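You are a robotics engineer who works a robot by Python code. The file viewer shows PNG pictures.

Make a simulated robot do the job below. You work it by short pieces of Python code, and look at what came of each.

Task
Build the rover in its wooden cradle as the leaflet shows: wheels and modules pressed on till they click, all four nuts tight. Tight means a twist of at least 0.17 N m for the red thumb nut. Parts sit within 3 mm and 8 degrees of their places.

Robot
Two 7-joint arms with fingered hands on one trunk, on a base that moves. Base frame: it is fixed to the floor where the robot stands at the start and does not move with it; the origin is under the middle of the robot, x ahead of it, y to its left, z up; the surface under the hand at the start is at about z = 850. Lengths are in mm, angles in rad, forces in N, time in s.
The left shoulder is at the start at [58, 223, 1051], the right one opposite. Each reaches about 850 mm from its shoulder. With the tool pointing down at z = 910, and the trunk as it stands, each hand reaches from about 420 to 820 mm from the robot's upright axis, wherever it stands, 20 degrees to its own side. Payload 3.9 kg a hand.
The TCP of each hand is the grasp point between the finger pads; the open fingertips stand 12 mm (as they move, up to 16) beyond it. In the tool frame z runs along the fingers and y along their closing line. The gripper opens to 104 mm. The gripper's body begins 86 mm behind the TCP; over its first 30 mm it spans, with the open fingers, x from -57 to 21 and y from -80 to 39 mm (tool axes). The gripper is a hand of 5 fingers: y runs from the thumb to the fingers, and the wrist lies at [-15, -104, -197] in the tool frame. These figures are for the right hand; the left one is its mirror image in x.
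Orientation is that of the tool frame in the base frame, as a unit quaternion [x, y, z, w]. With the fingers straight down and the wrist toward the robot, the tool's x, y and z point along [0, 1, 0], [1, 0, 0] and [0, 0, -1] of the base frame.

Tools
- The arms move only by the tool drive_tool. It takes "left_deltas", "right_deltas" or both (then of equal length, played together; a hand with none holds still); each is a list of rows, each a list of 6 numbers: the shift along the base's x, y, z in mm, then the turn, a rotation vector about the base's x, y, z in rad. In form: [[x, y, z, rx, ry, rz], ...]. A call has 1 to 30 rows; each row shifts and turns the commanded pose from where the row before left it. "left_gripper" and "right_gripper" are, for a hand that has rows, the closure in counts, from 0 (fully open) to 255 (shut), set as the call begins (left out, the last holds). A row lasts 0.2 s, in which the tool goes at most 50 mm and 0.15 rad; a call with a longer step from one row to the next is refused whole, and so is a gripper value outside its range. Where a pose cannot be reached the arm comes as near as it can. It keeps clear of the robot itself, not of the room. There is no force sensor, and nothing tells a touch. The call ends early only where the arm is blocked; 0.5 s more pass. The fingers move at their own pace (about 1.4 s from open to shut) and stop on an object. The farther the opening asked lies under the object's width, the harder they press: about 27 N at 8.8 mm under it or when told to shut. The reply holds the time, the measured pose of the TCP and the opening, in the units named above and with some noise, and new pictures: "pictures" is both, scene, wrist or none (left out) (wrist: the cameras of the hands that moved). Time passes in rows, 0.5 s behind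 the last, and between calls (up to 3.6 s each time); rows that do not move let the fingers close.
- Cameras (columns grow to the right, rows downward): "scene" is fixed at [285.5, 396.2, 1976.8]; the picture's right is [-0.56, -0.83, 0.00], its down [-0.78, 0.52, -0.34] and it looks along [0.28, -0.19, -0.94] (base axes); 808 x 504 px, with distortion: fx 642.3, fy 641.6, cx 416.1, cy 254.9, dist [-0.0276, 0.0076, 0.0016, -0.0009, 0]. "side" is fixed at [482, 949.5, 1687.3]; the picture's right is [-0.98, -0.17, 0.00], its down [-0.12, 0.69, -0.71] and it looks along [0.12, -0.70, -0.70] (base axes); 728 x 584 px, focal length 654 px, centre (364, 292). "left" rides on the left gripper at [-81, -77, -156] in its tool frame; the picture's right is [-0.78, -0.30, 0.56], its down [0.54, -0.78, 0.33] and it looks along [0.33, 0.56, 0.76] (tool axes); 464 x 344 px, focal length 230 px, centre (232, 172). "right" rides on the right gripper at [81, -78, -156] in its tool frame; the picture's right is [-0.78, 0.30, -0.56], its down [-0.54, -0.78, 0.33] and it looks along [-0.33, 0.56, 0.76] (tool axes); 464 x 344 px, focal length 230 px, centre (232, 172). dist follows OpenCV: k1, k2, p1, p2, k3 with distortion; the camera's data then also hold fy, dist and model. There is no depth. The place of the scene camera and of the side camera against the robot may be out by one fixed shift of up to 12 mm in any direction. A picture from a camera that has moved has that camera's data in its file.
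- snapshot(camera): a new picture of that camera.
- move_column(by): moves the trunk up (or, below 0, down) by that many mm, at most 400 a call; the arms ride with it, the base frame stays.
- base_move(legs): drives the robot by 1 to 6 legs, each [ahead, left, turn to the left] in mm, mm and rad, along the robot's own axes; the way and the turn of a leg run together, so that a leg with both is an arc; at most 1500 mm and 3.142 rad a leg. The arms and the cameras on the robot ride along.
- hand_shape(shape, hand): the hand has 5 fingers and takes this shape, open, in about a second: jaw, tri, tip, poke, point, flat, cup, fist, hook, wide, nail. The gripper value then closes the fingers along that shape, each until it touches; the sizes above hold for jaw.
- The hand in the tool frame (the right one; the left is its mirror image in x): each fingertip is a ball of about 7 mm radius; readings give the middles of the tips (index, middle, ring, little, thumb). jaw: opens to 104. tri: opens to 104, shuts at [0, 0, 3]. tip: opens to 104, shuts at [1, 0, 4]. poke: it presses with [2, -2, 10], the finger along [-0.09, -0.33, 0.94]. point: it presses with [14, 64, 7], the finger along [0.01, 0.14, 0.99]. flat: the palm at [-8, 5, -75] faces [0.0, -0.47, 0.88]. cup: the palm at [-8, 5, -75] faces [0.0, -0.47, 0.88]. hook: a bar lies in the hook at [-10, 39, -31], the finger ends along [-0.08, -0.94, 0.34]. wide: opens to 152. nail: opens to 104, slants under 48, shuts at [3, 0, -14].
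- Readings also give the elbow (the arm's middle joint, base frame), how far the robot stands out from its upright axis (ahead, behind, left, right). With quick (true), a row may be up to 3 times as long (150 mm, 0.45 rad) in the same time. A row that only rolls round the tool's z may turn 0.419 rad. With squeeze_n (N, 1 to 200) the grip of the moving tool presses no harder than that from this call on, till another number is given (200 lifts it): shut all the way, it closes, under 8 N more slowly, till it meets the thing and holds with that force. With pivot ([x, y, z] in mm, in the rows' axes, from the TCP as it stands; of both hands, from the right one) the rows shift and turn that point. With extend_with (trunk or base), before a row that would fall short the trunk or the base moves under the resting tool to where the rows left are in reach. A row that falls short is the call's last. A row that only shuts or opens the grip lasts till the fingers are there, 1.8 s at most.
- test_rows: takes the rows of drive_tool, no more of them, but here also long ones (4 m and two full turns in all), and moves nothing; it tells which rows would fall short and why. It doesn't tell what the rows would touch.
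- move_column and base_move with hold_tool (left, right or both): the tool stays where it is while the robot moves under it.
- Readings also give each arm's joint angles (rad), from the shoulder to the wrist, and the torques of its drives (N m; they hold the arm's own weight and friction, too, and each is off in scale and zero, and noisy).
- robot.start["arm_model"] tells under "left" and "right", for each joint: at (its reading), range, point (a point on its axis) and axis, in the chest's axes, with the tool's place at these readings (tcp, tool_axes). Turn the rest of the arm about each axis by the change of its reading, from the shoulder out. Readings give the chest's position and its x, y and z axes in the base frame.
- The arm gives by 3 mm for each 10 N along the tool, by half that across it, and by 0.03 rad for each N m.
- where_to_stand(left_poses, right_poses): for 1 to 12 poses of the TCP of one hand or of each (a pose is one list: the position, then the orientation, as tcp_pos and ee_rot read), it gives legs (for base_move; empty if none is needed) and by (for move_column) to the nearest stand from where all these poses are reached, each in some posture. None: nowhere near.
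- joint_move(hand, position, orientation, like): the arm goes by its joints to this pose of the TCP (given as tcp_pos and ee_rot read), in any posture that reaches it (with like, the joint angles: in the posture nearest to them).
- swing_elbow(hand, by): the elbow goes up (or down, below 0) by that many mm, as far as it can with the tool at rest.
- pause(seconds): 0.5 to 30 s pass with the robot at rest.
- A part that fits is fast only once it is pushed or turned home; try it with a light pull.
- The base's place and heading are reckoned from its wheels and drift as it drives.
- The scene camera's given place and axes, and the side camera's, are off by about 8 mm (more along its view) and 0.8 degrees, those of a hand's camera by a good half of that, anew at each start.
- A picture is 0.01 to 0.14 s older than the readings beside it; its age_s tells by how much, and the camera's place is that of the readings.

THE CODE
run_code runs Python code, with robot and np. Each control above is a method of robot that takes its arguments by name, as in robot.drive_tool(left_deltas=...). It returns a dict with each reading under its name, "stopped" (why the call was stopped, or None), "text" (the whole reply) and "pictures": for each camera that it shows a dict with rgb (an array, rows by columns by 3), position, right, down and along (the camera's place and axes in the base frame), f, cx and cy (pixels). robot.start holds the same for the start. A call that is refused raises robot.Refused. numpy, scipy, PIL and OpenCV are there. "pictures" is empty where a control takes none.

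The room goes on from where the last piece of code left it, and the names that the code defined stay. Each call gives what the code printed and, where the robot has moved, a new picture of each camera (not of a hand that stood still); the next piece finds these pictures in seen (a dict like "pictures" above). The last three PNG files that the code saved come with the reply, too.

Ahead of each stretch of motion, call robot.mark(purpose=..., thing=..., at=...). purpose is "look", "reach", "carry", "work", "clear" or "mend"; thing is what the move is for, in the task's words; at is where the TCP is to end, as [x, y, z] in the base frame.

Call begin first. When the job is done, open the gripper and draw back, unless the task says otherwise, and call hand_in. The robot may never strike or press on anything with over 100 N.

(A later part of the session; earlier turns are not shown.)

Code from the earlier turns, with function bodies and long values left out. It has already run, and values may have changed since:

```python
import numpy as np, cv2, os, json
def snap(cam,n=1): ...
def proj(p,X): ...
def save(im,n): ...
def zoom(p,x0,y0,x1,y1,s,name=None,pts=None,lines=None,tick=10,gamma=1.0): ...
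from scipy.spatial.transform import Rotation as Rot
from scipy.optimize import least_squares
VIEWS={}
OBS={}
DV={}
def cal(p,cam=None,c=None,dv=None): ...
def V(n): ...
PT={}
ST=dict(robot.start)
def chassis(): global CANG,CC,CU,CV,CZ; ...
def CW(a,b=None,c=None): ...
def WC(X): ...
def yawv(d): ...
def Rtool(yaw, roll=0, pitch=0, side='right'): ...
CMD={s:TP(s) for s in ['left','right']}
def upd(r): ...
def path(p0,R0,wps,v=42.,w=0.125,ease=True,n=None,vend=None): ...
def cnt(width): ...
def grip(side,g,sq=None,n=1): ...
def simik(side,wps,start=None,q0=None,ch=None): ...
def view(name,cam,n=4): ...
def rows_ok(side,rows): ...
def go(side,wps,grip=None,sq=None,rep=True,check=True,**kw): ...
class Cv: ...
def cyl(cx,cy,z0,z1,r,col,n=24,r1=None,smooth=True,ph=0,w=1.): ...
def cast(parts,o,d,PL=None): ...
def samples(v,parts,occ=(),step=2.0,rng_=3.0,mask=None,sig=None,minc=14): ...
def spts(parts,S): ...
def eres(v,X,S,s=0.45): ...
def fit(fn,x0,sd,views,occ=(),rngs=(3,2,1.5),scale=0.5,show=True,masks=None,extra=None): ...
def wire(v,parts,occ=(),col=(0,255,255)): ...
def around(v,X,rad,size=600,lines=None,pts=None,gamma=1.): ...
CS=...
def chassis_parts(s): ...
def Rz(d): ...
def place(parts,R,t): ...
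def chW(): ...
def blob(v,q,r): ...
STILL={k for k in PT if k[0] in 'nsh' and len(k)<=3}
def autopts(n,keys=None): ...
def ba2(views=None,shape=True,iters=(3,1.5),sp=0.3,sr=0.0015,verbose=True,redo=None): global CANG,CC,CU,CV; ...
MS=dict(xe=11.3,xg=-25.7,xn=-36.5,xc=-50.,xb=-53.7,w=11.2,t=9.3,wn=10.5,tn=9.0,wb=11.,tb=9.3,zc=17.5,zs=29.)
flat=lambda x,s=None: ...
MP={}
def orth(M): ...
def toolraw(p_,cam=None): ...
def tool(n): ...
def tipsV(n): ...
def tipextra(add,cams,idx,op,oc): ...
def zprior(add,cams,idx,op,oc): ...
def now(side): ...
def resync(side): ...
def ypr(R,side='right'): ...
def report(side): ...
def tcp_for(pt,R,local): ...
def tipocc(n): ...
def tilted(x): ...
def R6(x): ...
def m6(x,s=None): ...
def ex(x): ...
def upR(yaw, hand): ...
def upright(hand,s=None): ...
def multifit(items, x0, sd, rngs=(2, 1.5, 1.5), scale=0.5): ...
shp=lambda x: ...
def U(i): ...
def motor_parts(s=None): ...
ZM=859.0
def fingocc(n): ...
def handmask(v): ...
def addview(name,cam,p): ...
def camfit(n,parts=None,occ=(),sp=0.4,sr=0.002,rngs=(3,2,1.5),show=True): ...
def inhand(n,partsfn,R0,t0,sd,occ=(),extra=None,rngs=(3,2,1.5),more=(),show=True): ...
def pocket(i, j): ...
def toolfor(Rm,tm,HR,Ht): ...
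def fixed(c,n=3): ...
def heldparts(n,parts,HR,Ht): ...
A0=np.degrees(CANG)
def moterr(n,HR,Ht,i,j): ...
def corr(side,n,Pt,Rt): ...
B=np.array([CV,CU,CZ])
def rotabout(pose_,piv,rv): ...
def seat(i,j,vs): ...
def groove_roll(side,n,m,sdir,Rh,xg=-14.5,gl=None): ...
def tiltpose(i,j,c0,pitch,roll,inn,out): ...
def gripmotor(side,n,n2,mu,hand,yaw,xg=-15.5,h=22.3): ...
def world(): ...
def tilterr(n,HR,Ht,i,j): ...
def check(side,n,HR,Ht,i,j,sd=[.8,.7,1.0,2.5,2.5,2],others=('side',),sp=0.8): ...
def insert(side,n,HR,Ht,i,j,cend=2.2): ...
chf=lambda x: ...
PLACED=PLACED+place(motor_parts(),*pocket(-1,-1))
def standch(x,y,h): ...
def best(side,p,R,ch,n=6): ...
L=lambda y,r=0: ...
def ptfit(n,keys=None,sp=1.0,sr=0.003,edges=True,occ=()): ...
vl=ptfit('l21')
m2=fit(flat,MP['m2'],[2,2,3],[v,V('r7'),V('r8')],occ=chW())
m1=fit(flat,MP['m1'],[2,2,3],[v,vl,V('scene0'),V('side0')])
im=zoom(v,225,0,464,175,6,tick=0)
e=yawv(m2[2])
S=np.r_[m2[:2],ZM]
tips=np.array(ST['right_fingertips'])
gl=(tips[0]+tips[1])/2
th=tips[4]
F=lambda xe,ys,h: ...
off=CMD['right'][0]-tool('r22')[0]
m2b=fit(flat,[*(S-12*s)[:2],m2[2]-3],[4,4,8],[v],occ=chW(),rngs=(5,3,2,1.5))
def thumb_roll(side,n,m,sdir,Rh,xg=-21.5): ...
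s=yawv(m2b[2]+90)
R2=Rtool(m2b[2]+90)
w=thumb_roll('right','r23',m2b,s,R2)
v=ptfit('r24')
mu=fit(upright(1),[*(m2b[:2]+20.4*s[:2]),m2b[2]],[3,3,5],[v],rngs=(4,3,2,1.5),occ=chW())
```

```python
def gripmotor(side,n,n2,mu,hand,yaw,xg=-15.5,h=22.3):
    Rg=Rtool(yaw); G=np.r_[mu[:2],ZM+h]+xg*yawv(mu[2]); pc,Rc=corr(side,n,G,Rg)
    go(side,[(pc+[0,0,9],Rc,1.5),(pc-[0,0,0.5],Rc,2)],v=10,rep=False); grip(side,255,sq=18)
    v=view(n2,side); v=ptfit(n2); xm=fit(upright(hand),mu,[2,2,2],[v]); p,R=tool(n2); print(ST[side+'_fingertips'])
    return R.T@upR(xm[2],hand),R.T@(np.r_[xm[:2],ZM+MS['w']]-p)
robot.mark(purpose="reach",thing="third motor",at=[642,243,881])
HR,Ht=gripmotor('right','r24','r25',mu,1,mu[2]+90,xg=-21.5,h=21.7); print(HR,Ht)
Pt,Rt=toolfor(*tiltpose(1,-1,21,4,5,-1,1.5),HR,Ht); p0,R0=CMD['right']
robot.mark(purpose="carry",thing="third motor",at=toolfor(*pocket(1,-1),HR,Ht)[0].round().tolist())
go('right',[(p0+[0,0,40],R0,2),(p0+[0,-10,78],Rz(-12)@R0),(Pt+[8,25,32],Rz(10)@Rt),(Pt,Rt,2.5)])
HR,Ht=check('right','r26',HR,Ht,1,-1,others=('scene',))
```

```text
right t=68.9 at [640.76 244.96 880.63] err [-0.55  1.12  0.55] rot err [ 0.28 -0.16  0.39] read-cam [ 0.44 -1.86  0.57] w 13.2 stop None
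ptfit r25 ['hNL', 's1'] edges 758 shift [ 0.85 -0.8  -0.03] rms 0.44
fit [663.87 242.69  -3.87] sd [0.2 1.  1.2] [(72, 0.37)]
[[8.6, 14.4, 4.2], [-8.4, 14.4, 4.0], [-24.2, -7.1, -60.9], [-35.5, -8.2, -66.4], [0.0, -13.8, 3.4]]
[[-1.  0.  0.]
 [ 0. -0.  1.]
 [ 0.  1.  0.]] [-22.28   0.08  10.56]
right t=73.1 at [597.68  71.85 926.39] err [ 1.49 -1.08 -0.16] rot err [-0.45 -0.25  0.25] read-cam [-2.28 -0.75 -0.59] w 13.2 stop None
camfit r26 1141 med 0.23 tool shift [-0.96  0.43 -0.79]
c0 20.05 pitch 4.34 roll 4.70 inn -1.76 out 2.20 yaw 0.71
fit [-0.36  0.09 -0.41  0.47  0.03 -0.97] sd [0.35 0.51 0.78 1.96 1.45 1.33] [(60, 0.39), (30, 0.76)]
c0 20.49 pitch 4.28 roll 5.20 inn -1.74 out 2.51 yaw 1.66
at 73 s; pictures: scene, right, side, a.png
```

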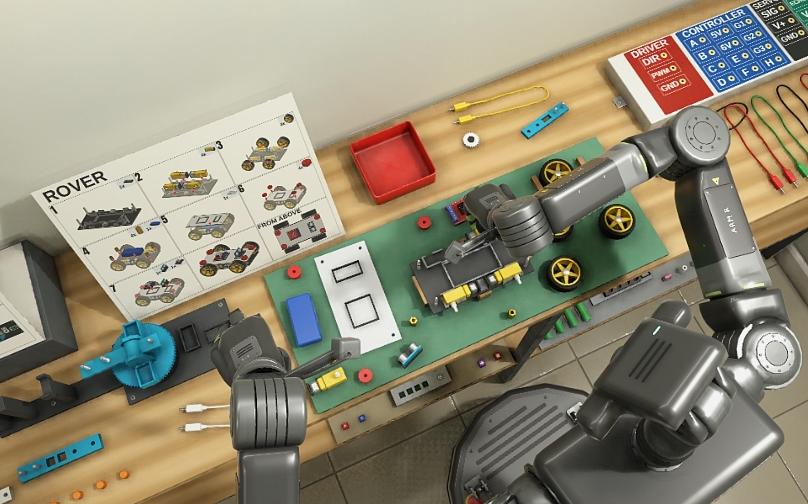

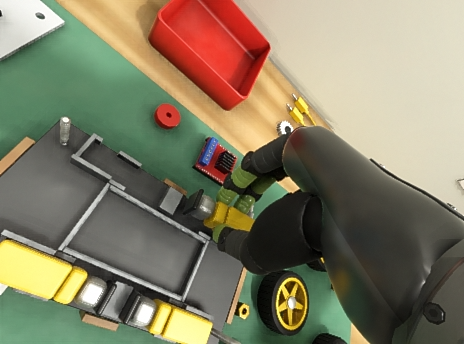

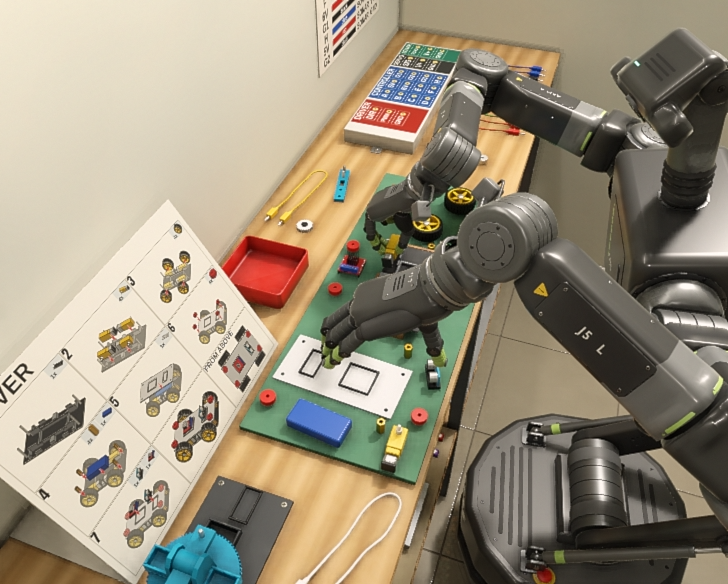

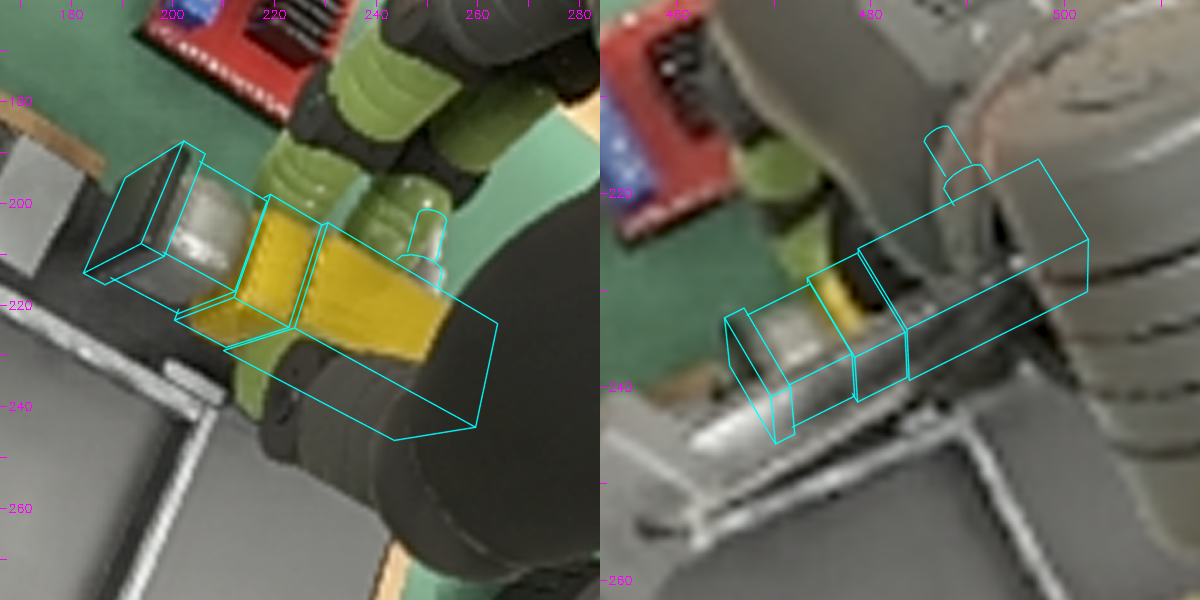

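```python
sv=fixed('side',4); v=V('r26'); print(ST['right_fingertips'])
H0=np.array([[-1,0,0],[0,0,1],[0,1,0.]]); 
HR,Ht,pp=inhand('r26',motor_parts(),H0,np.array([-22.4,0.0,10.6]),[.8,.7,1.0,2.5,2.5,2],occ=fingocc('r26')+world(),more=[sv]); tilterr('r26',HR,Ht,1,-1)
c=pp[1].v.mean(0); save(np.hstack([around(v,c,36,700,gamma=.7,lines=wire(v,pp,world())),around(sv,c,42,700,gamma=.7,lines=wire(sv,pp+chW()))]),'a.png')
```

```text
[[8.8, 12.6, 4.1], [-8.4, 14.4, 4.0], [-24.6, -4.3, -65.9], [-37.3, -5.6, -71.1], [0.0, -13.8, 3.4]]
fit [-0.33 -0.28 -0.27  0.21  0.22  0.01] sd [0.36 0.49 0.76 1.95 1.42 1.2 ] [(59, 0.36), (39, 0.63)]
c0 20.28 pitch 4.29 roll 4.83 inn -1.41 out 2.59 yaw 0.55
at 73 s; pictures: a.png
```

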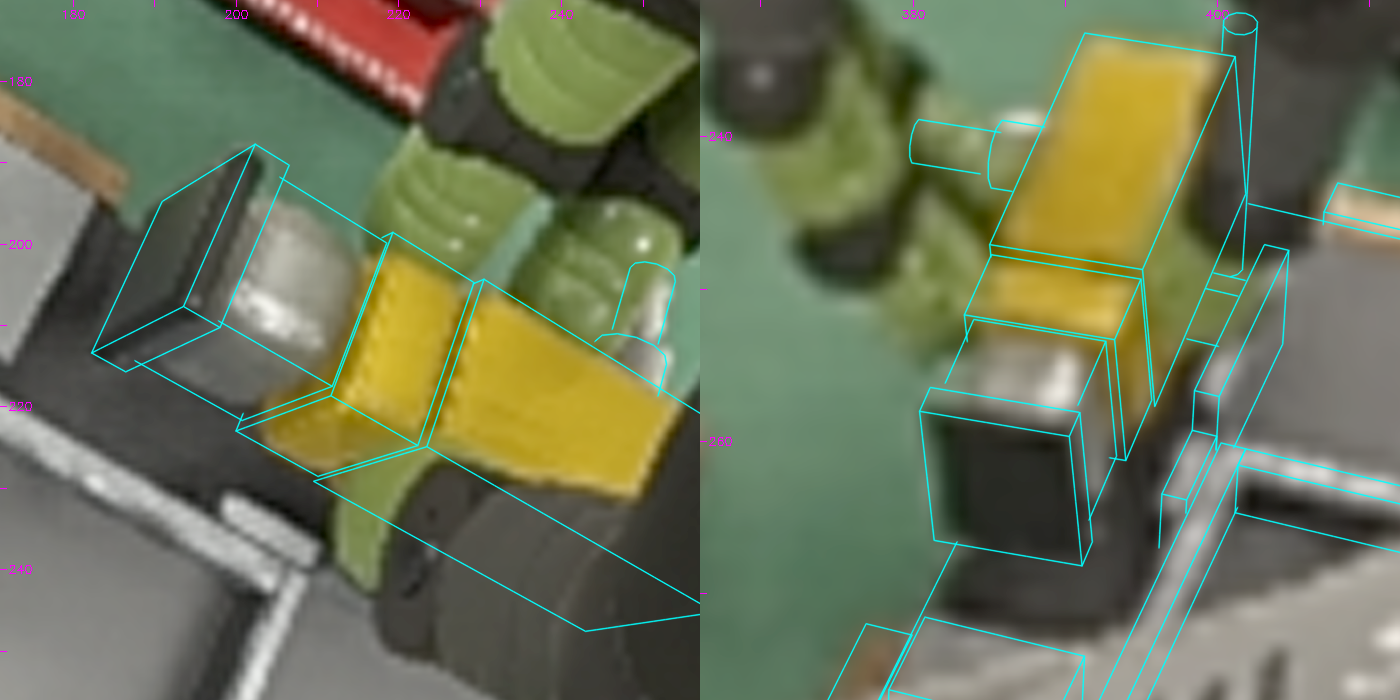

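```python
D=Rot.from_euler('z',-1.2,degrees=True).as_matrix(); HR,Ht=D@HR,D@Ht; tilterr('r26',HR,Ht,1,-1)
def insert(side,n,HR,Ht,i,j,cend=1.0,inn=1.2):
    seq=[(12,4,5,-0.8,1.3,2.5),(11,4,5,inn,1.3,1),(6.6,4,5,inn,1.3,1.3),(6.4,4,4.5,inn,-1.6,1.2),(4,1.5,3,inn*0.7,-1.0,1.3),(cend,0,0.8,0.3,-0.2,1.3)]
    return [(*corr(side,n,*toolfor(*tiltpose(i,j,*s[:5]),HR,Ht)),s[5]) for s in seq]
go('right',insert('right','r26',HR,Ht,1,-1))
HR2,Ht2=check('right','r27',HR,Ht,1,-1,sd=[1,1,2,4,5,2]); print(ST['right_fingertips'])
```

```text
c0 20.28 pitch 4.24 roll 4.88 inn -1.44 out 2.59 yaw 1.75
right t=75.6 at [594.71  73.83 911.8 ] err [ 1.48 -0.78  4.26] rot err [-0.18 -0.38  0.12] read-cam [-1.21  0.17 -0.2 ] w 13.2 stop None
camfit r27 1140 med 0.24 tool shift [-0.11  0.29 -1.05]
c0 5.16 pitch -0.30 roll 0.81 inn -0.49 out -0.61 yaw 0.22
fit [-0.17 -0.33 -1.08  0.94 -0.91  0.27] sd [0.47 0.59 1.04 2.83 1.53 1.19] [(61, 0.46), (36, 0.64)]
c0 6.27 pitch 0.60 roll 1.77 inn 0.20 out -0.11 yaw -0.05
[[8.8, 12.6, 4.1], [-8.4, 14.4, 4.0], [-24.6, -4.3, -65.9], [-37.3, -5.6, -71.1], [-1.1, -14.8, 2.8]]
at 76 s; pictures: scene, right, side, a.png
```

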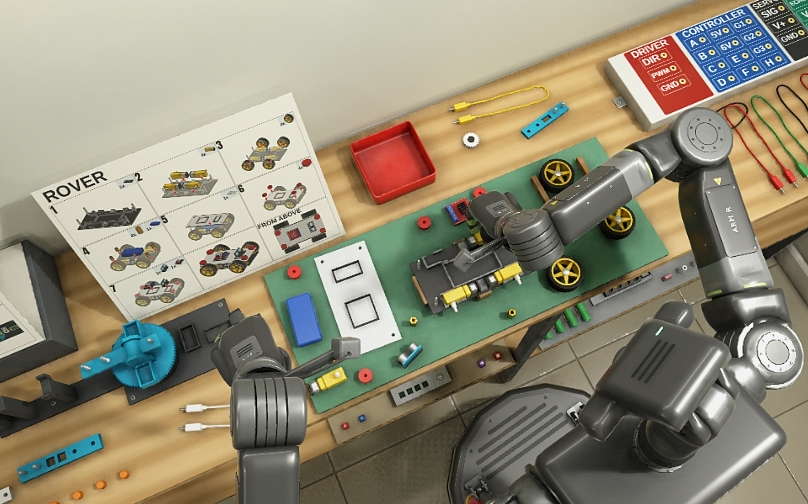

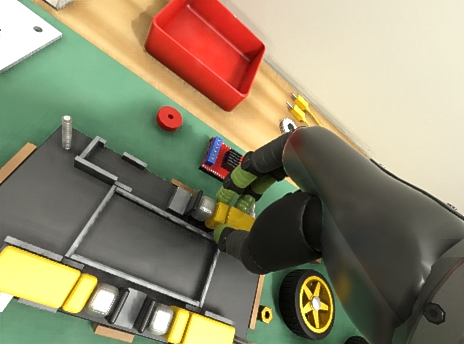

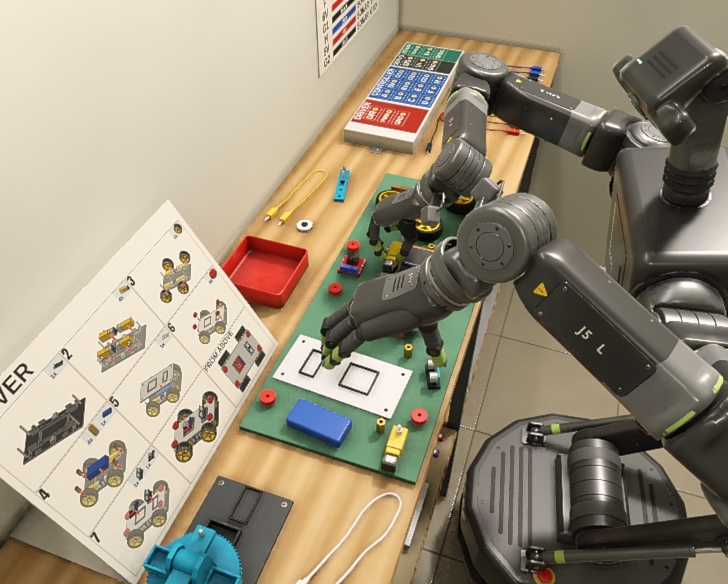

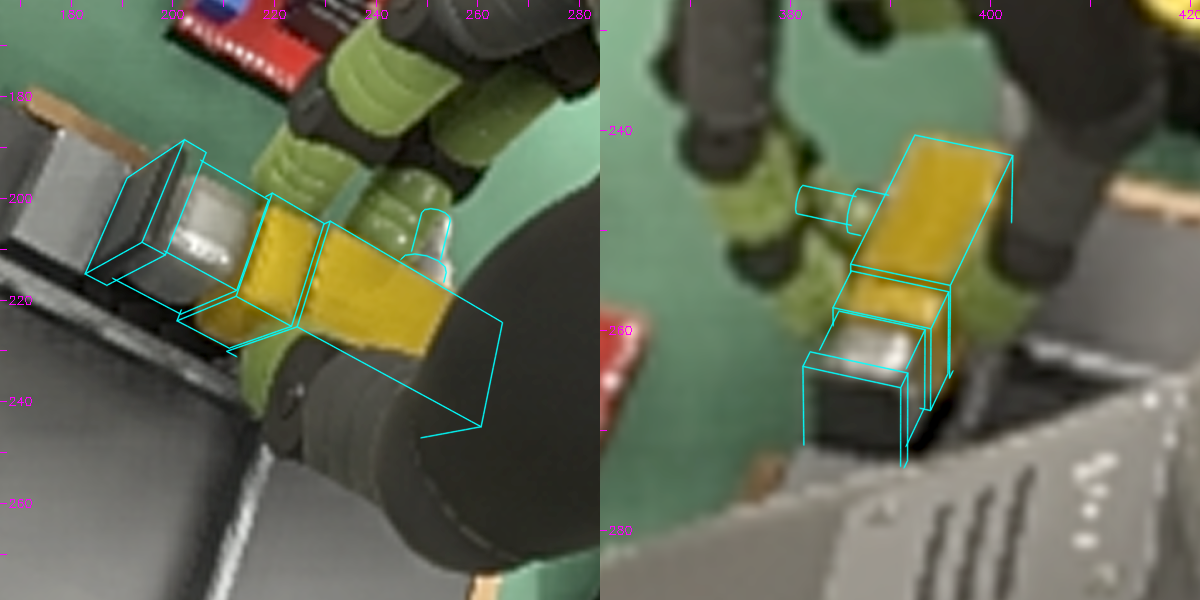

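```python
robot.mark(purpose="clear",thing="third motor",at=[595,74,925])
pc,Rc=CMD['right']
go('right',[(pc+[0,0,2.5],Rc,3),(pc+[0,0,4],Rc,1.5),(pc+[0,0,22],Rc,2)],grip=cnt(34),ease=False)
def seat(i,j,vs,x0=np.zeros(6),sd=[1,1,4,6,6,2]):
    Rm,tm=pocket(i,j); fn=lambda x:place(motor_parts(),Rot.from_rotvec(np.radians(x[3:])@B).as_matrix()@Rm,tm+x[:3]@B)
    x=fit(fn,x0,sd,vs,occ=chW(),rngs=(4,3,2,1.5)); return fn(x)
v=view('r28','right'); v=camfit('r28',occ=place(motor_parts(),*pocket(1,-1))+PLACED,sp=0.8); sv=fixed('side')
pp=seat(1,-1,[v,sv]); c=CW(39,-30,12)
save(np.hstack([around(v,c,50,650,gamma=.7,lines=wire(v,pp,world())),around(sv,c,50,650,gamma=.7,lines=wire(sv,pp,world()))]),'a.png')
```

```text
right t=78.7 at [594.19  74.46 930.77] err [ 0.96 -0.14  1.23] rot err [-0.17 -0.36  0.13] read-cam [-1.89 -0.36 -0.87] w 33.6 stop None
camfit r28 1086 med 0.24 tool shift [-0.44 -0.07 -0.58]
fit [ 0.7   0.09  5.17  0.96 15.71 -1.77] sd [0.46 0.45 0.92 0.85 1.15 0.7 ] [(104, 0.45), (62, 0.48)]
at 79 s; pictures: scene, right, side, a.png
```

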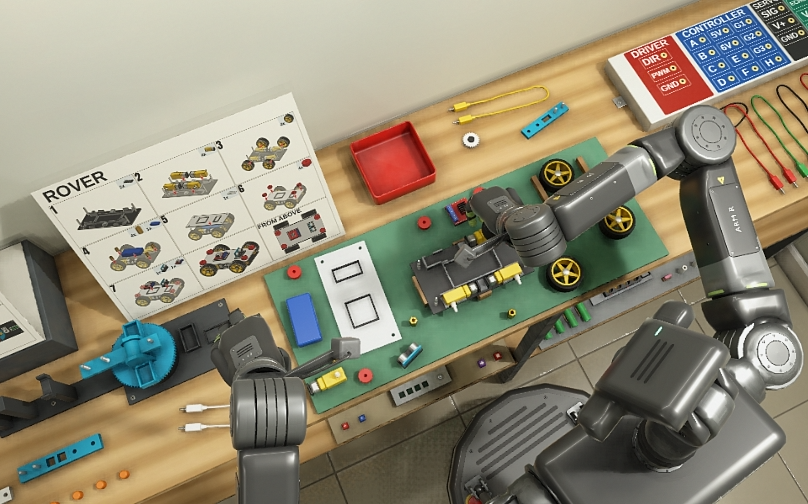

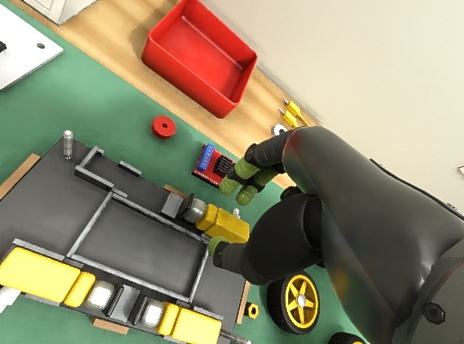

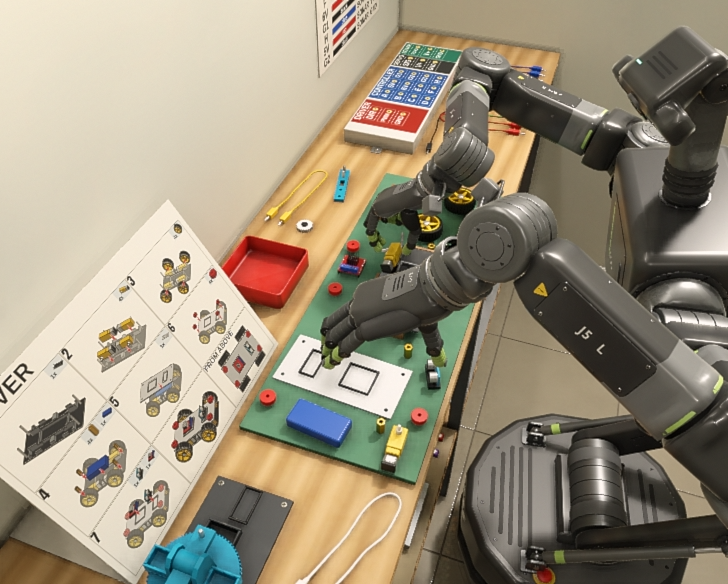

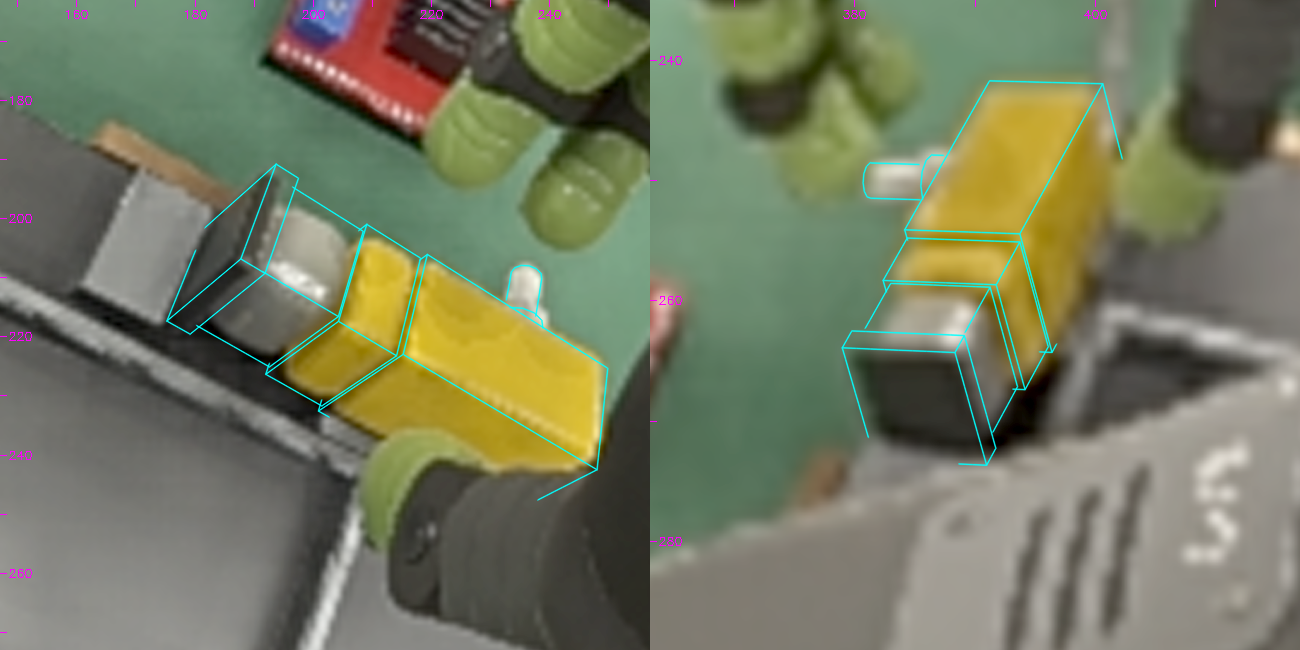

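```python
Hm,tm0=H0,np.array([-22.0,0.1,10.6])
T=lambda *s:corr('right','r28',*toolfor(*tiltpose(1,-1,*s),Hm,tm0))
robot.mark(purpose="mend",thing="third motor",at=T(1,0,0,0,0)[0].round().tolist())
go('right',[(T(6.0,0,7,0.3,0)[0]+[0,0,6],T(6.0,0,7,0.3,0)[1],1.5),(*T(5.0,0,7,0.3,0),1.5)],rep=False); grip('right',255,sq=18)
go('right',[(*T(6.3,0,7,-0.3,0),1),(*T(6.3,0,6,-1.8,-0.2),1.3),(*T(3.5,0,3,-1.5,-0.2),1.5),(*T(0.5,0,0.5,-0.6,-0.2),1.3)])
HR2,Ht2=check('right','r29',Hm,tm0,1,-1,sd=[1.5,1,2,6,5,2]); print(ST['right_fingertips'])
```

```text
right t=81.4 at [595.99  73.09 910.59] err [0.96 0.16 0.53] rot err [-0.15 -0.21  0.18] read-cam [-0.29 -1.19  2.21] w 11.2 stop None
right t=83.1 at [598.84  71.9  902.73] err [ 3.51  0.2  16.5 ] rot err [ 0.2  -0.9   0.09] read-cam [-0.24 -0.9   1.57] w 13.5 stop None
camfit r29 1110 med 0.26 tool shift [ 0.44  0.49 -0.05]
c0 -3.07 pitch -0.42 roll 6.29 inn -3.72 out -0.41 yaw 0.93
fit [-0.16 -0.33 -0.71  2.41  2.2  -0.24] sd [0.6  0.76 1.45 3.76 2.5  1.41] [(30, 0.35), (19, 0.53)]
c0 -2.22 pitch -2.62 roll 8.72 inn -2.55 out -1.07 yaw 1.06
[[8.3, 11.2, 4.1], [-8.4, 12.2, 2.1], [-24.7, -3.8, -65.9], [-36.6, -4.2, -70.5], [-0.1, -16.1, 2.0]]
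at 83 s; pictures: scene, right, side, a.png
```

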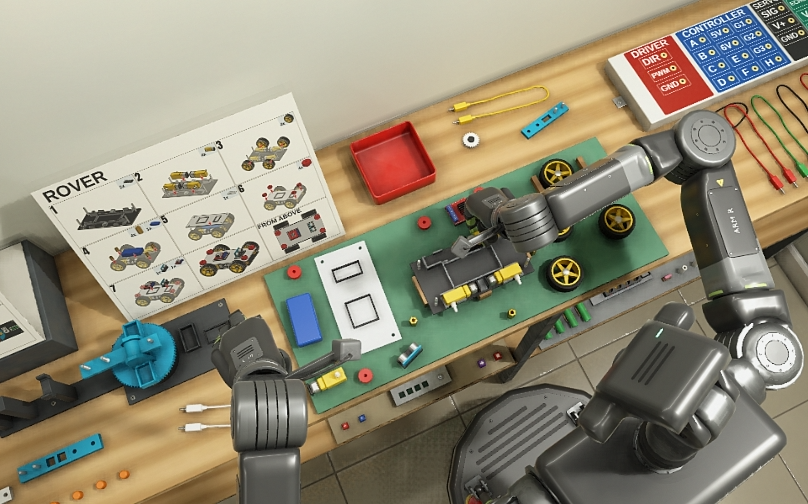

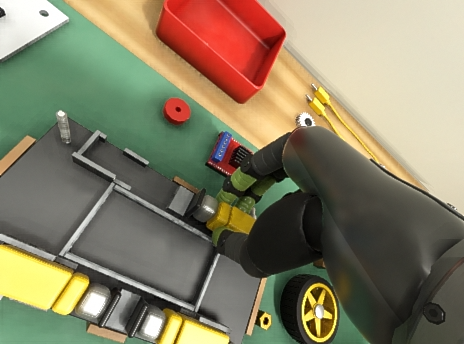

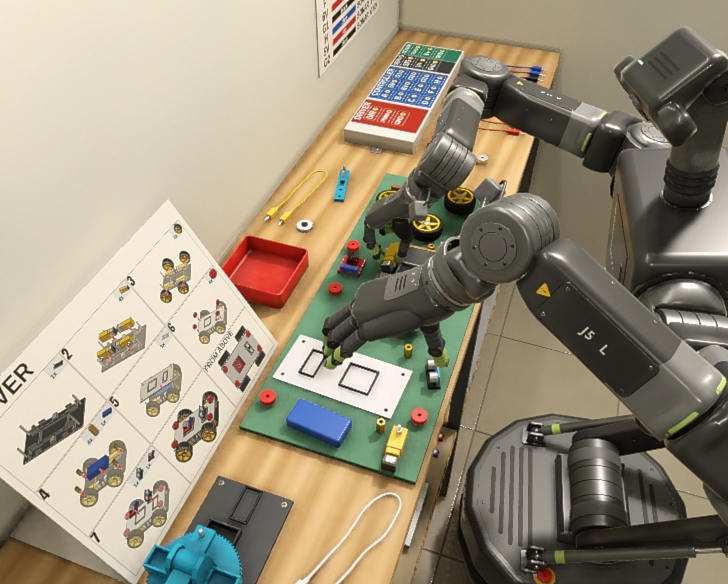

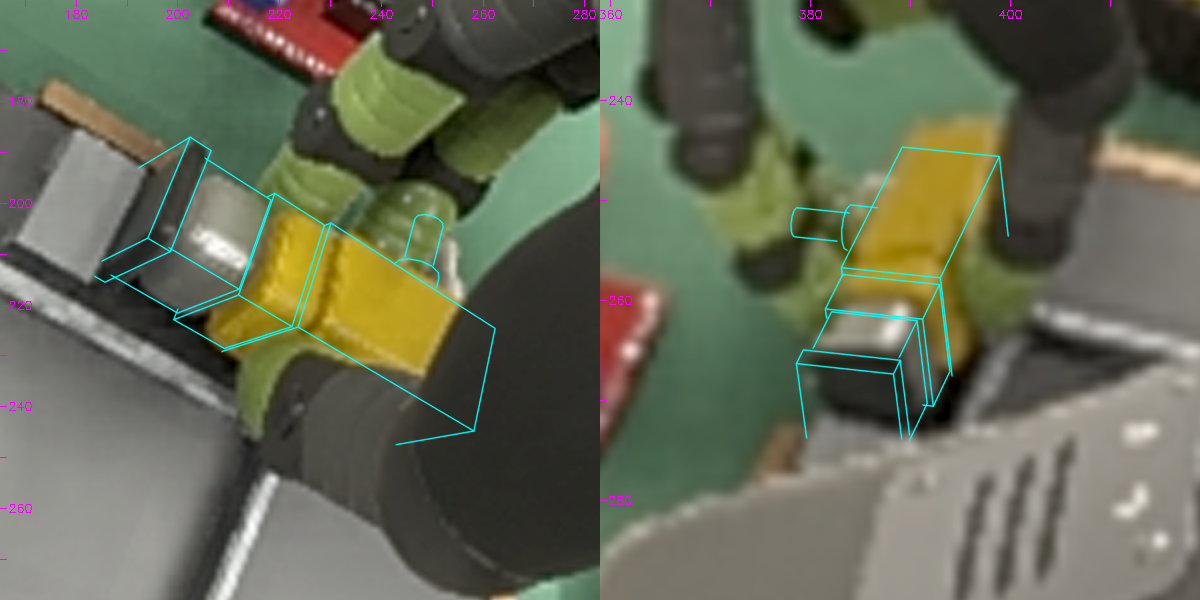

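```python
def view(name,cam,n=4):
    p=snap(cam,n); addview(name,cam,p); VIEWS[name]['st']=dict(ST); VIEWS[name]['cmd']=CMD.get(cam); return V(name)
def corr(side,n,Pt,Rt):
    """command that brings the tool to (Pt,Rt), from the offset seen in the unloaded view n"""
    p,R=tool(n); pc,Rc=VIEWS[n]['cmd']; return pc+(Pt-p),Rt@R.T@Rc
pc,Rc=CMD['right']
go('right',[(pc+[0,0,17],Rc,2)],rep=False)
pc,Rc=CMD['right']
go('right',[(pc+[0,0,1],Rc,3),(pc+[0,0,3],Rc,1.5),(pc+[-1,0,26],Rtool(A0),2.5)],grip=cnt(36),ease=False)
v=view('r30','right'); v=camfit('r30',occ=place(motor_parts(),*pocket(1,-1))+PLACED,sp=0.8); sv=fixed('side')
c=CW(39,-30,12); pp=place(motor_parts(),*pocket(1,-1))
save(np.hstack([around(v,c,50,650,gamma=.7),around(sv,c,50,650,gamma=.7)]),'a.png')
```

```text
right t=87.0 at [594.45  70.43 930.1 ] err [ 0.11 -1.27  0.88] rot err [-0.06  0.09  0.22] read-cam [-0.75 -0.33 -0.7 ] w 36.7 stop None
camfit r30 1053 med 0.25 tool shift [ 1.45  1.02 -1.03]
at 87 s; pictures: scene, right, side, a.png
```

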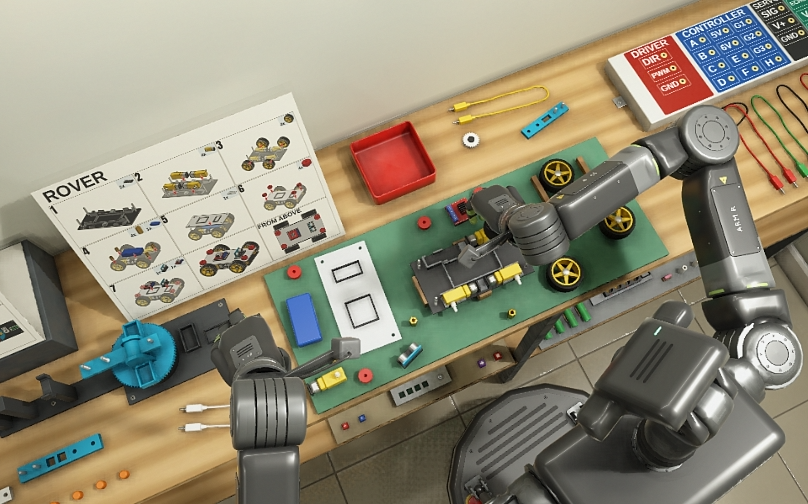

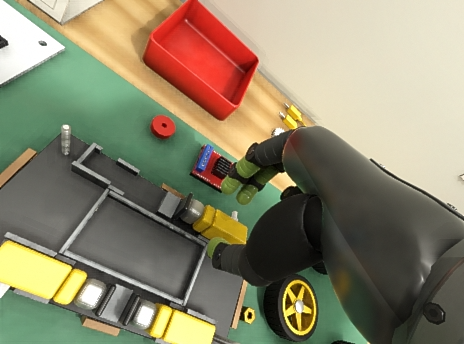

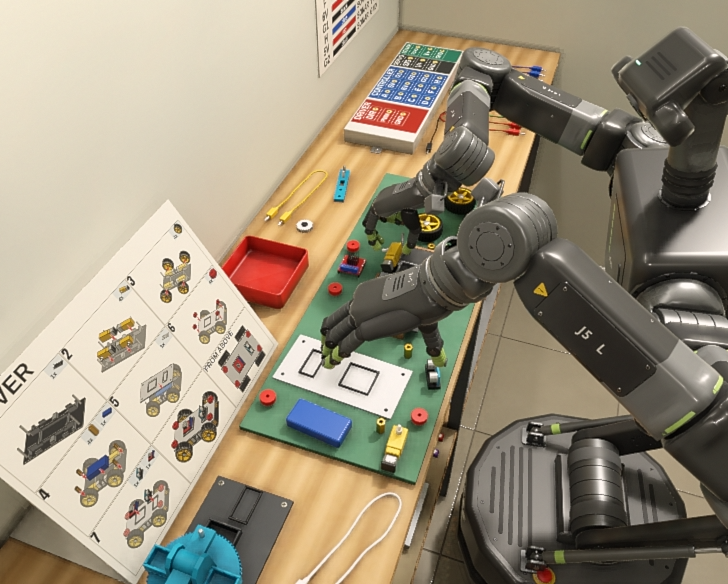

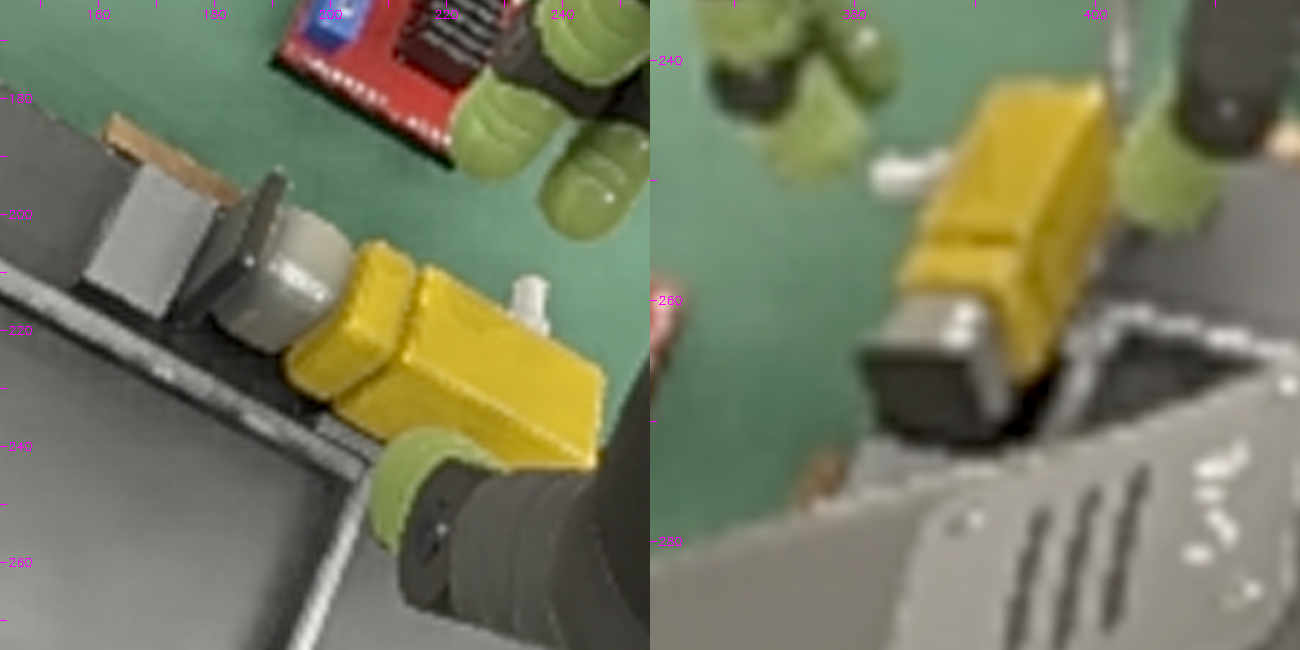

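```python
def refit_chassis(vs,occ=()):
    global CC,CANG,CU,CV,B,A0,PLACED
    chf=lambda x:place(chassis_parts(CS),Rz(np.degrees(CANG)+x[2]),CC+np.r_[x[:2],0]@B)
    x=fit(chf,np.zeros(3),[2,2,1],vs,occ=list(occ)+PLACED,rngs=(2.5,1.5))
    CC0=CC.copy(); CC=CC+np.r_[x[:2],0]@B; CANG+=np.radians(x[2]); A0=np.degrees(CANG)
    CV=np.array([np.cos(CANG),np.sin(CANG),0]); CU=np.array([-np.sin(CANG),np.cos(CANG),0]); B=np.array([CV,CU,CZ])
    PLACED=[p.tf(Rz(x[2]),CC-Rz(x[2])@CC0) for p in PLACED]; print('chassis',CC,A0)
sv,cv_=fixed('side',4),fixed('scene',4)
refit_chassis([cv_],pp); v=camfit('r30',occ=pp+PLACED,sp=0.8)
for x0 in ([0.7,0,5,-3,17,-1],[1.5,-1,6,-5,20,-2]):
    pp=seat(1,-1,[v,sv],x0=np.array(x0,float),sd=[2,2,4,6,8,3])
print('cap',WC(pp[3].v)[np.argsort(WC(pp[3].v)[:,2])[:4]],'\ngear',WC(pp[0].v)[np.argsort(WC(pp[0].v)[:,2])[:4]])
save(np.hstack([around(v,c,42,750,gamma=.7,lines=wire(v,pp+chW())),around(sv,c,42,750,gamma=.7,lines=wire(sv,pp+chW()))]),'a.png')
```

```text
fit [-0.4  -0.11 -1.07] sd [0.12 0.16 0.12] [(539, 0.26)]
chassis [560.85 117.79 884.16] -10.283084103649
camfit r30 1044 med 0.24 tool shift [ 0.29  0.33 -1.03]
fit [ 0.9  -0.59  5.23 -0.87 16.85 -1.07] sd [0.56 0.56 1.11 0.9  1.1  0.71] [(101, 0.43), (59, 0.39)]
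fit [ 0.96 -0.57  5.2  -1.38 17.02 -1.22] sd [0.56 0.55 1.11 0.9  1.1  0.69] [(103, 0.35), (58, 0.36)]
cap [[ 46.24  -8.48   2.19]
 [ 46.18 -12.48   2.3 ]
 [ 29.04  -8.04   7.46]
 [ 28.97 -12.04   7.56]] 
gear [[ 45.88 -36.09   2.27]
 [ 45.23 -73.27   3.27]
 [ 28.1  -35.63   7.71]
 [ 27.45 -72.81   8.71]]
at 87 s; pictures: a.png
```

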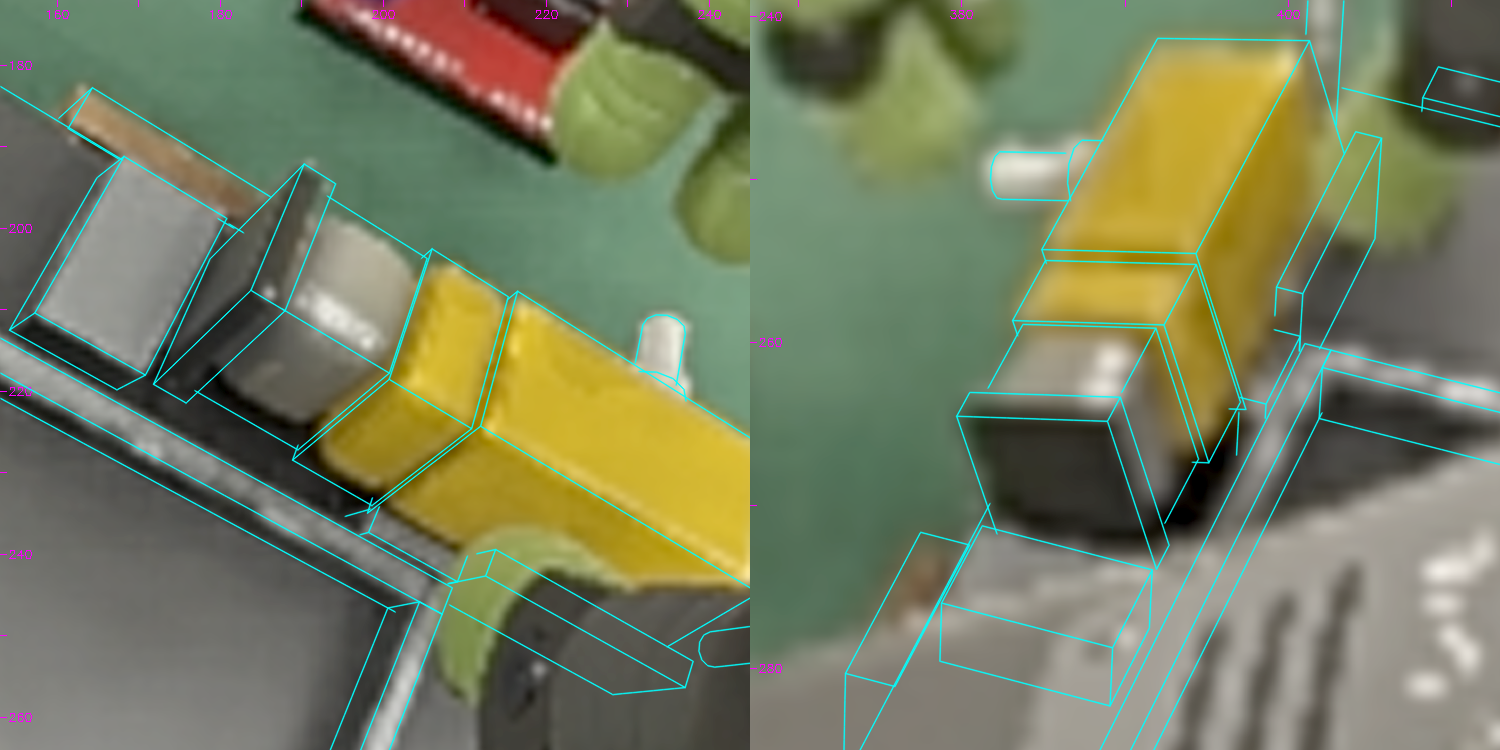

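```python
tips=np.array(ST['right_fingertips']); gl=(tips[0]+tips[1])/2; Rp=Rtool(A0)
T=lambda a,c:corr('right','r30',tcp_for(CW(a,-44,c),Rp,gl),Rp)
robot.mark(purpose="mend",thing="third motor",at=T(54,18.5)[0].round().tolist())
go('right',[(*T(63,32),1.5),(*T(62.5,20.5),1.5),(*T(57.5,20),2),(*T(53.8,17.5),2.5),(*T(58,18.5),1.3),(*T(62,42),2)],v=12)
v=view('r31','right'); v=camfit('r31',occ=place(motor_parts(),*pocket(1,-1))+PLACED,sp=0.8); sv=fixed('side')
pp=seat(1,-1,[v,sv]); c=CW(39,-30,12)
save(np.hstack([around(v,c,50,650,gamma=.7,lines=wire(v,pp,world())),around(sv,c,50,650,gamma=.7,lines=wire(sv,pp,world()))]),'a.png')
```

```text
right t=89.9 at [590.47  67.9  932.39] err [ 1.28 -0.59  2.38] rot err [-0.05 -0.53  0.07] read-cam [-2.37 -0.   -1.29] w 36.5 stop None
camfit r31 1042 med 0.26 tool shift [-1.05  0.16 -1.21]
fit [-0.77 -1.06 -0.75  0.24  1.48 -0.49] sd [0.47 0.41 0.86 0.81 1.23 0.54] [(126, 0.38), (64, 0.52)]
at 90 s; pictures: scene, right, side, a.png
```

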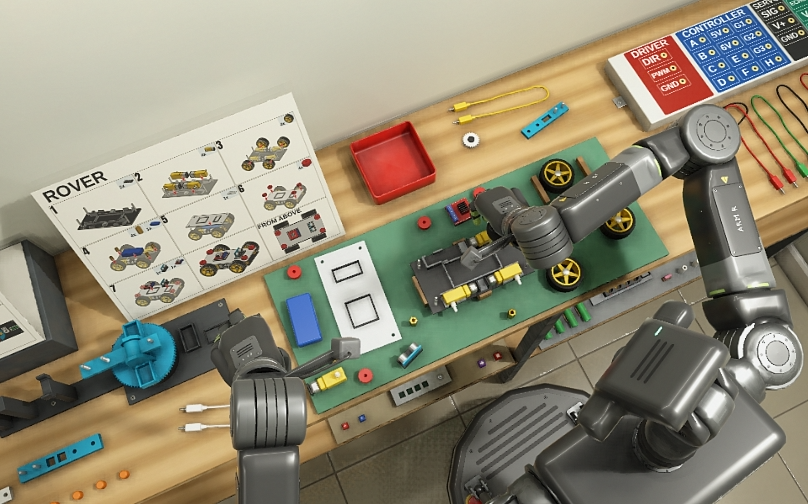

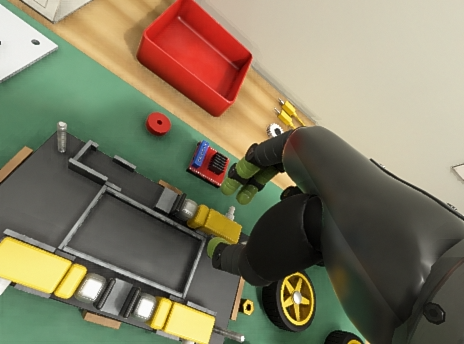

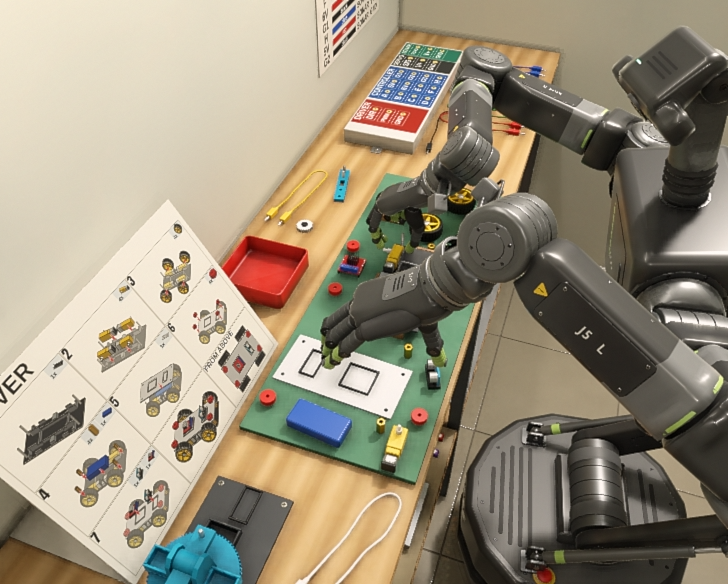

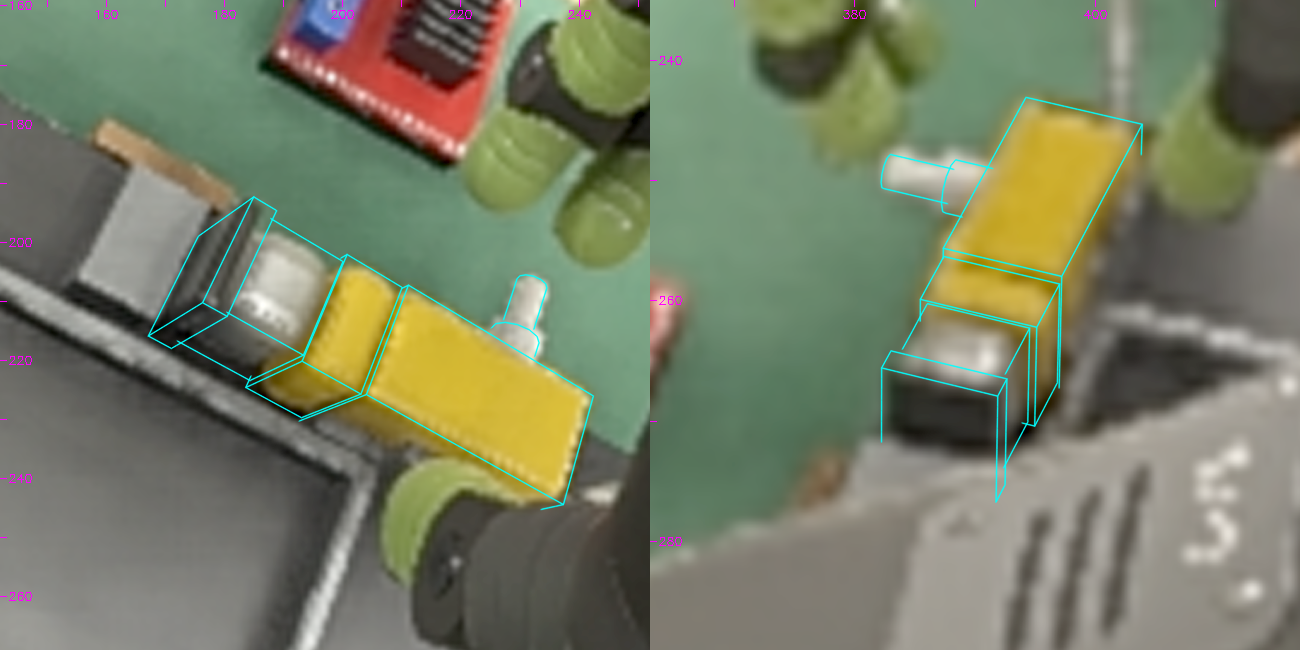

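```python
PLACED=PLACED+place(motor_parts(),*pocket(1,-1))
robot.mark(purpose="reach",thing="fourth motor",at=[522,419,896])
r=upd(robot.hand_shape(shape='tri',hand='left')); print(ST['left_fingertips'])
s1v=yawv(m1[2]-90); RL=L(m1[2]-90); S=np.r_[m1[:2],ZM]
hov=tcp_for(S-17*s1v+[0,0,62],RL,[0,-24.7,3]); pl,Rl=CMD['left']
wl=[(pl+[-5,-5,-35],L(-55)),(pl+[-12,-25,-85],L(-120)),(hov+[0,3,35],L(-175)),(hov,RL,2.5)]
pr,Rr=CMD['right']; wr=[(pr+[0,-5,40],Rr,2),(np.array([610,-40,1010.]),Rtool(50,8)),(np.array([618,-122,1000.]),Rtool(125,25))]
rl=path(*CMD['left'],wl,w=0.135)[0]; rr=path(*CMD['right'],wr,w=0.12)[0]; print(len(rl),len(rr))
tl,tr=rows_ok('left',rl),rows_ok('right',rr); print(tl,'|',tr)
simik('left',wl); simik('right',wr+[(PT['w3']-[0,0,8],Rtool(150,50))])
```

```text
[[-9.2, 58.2, 3.3], [8.7, 59.1, 3.9], [25.1, -6.4, -51.3], [37.0, -8.7, -57.8], [-0.1, -59.2, 1.5]]
27 24
every row is in reach | every row is in reach
[ 541.  468. 1083.] q [-0.11  1.9   0.74  1.71  2.32 -1.39 -0.55] err 0.0 0.000 elbow [ 227.  648. 1163.] wrist [ 493.  562. 1280.]
[ 534.  448. 1033.] q [-0.54  2.13  0.89  1.48  2.62 -1.78 -1.65] err 0.0 0.000 elbow [ 310.  613. 1185.] wrist [ 599.  531. 1230.]
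[523. 422. 959.] q [-0.75  2.31  0.94  1.61  2.42 -1.94 -2.39] err 0.0 0.000 elbow [ 371.  574. 1185.] wrist [ 628.  416. 1156.]
[523. 419. 924.] q [-0.83  2.33  0.96  1.67  2.3  -1.92 -2.55] err 0.1 0.000 elbow [ 385.  568. 1173.] wrist [ 624.  389. 1121.]
[589.  63. 970.] q [ 1.98  0.46 -1.45  2.03  1.23 -1.78  1.67] err 0.0 0.000 elbow [ 472. -233. 1128.] wrist [ 484.   68. 1167.]
[ 610.  -40. 1010.] q [ 1.89  0.92 -1.25  1.96  1.59 -1.34  0.16] err 0.0 0.000 elbow [ 390. -353. 1092.] wrist [ 533. -112. 1207.]
[ 618. -122. 1000.] q [ 1.67  0.98 -1.05  1.53  2.19 -1.64 -1.61] err 0.0 0.000 elbow [ 377. -366. 1050.] wrist [ 621. -248. 1185.]
[ 624. -126.  876.] q [ 1.26  1.02 -0.98  1.42  2.33 -1.59 -2.53] err 0.0 0.000 elbow [ 351. -373.  978.] wrist [ 643. -300. 1014.]
at 91 s; pictures: scene, side
```

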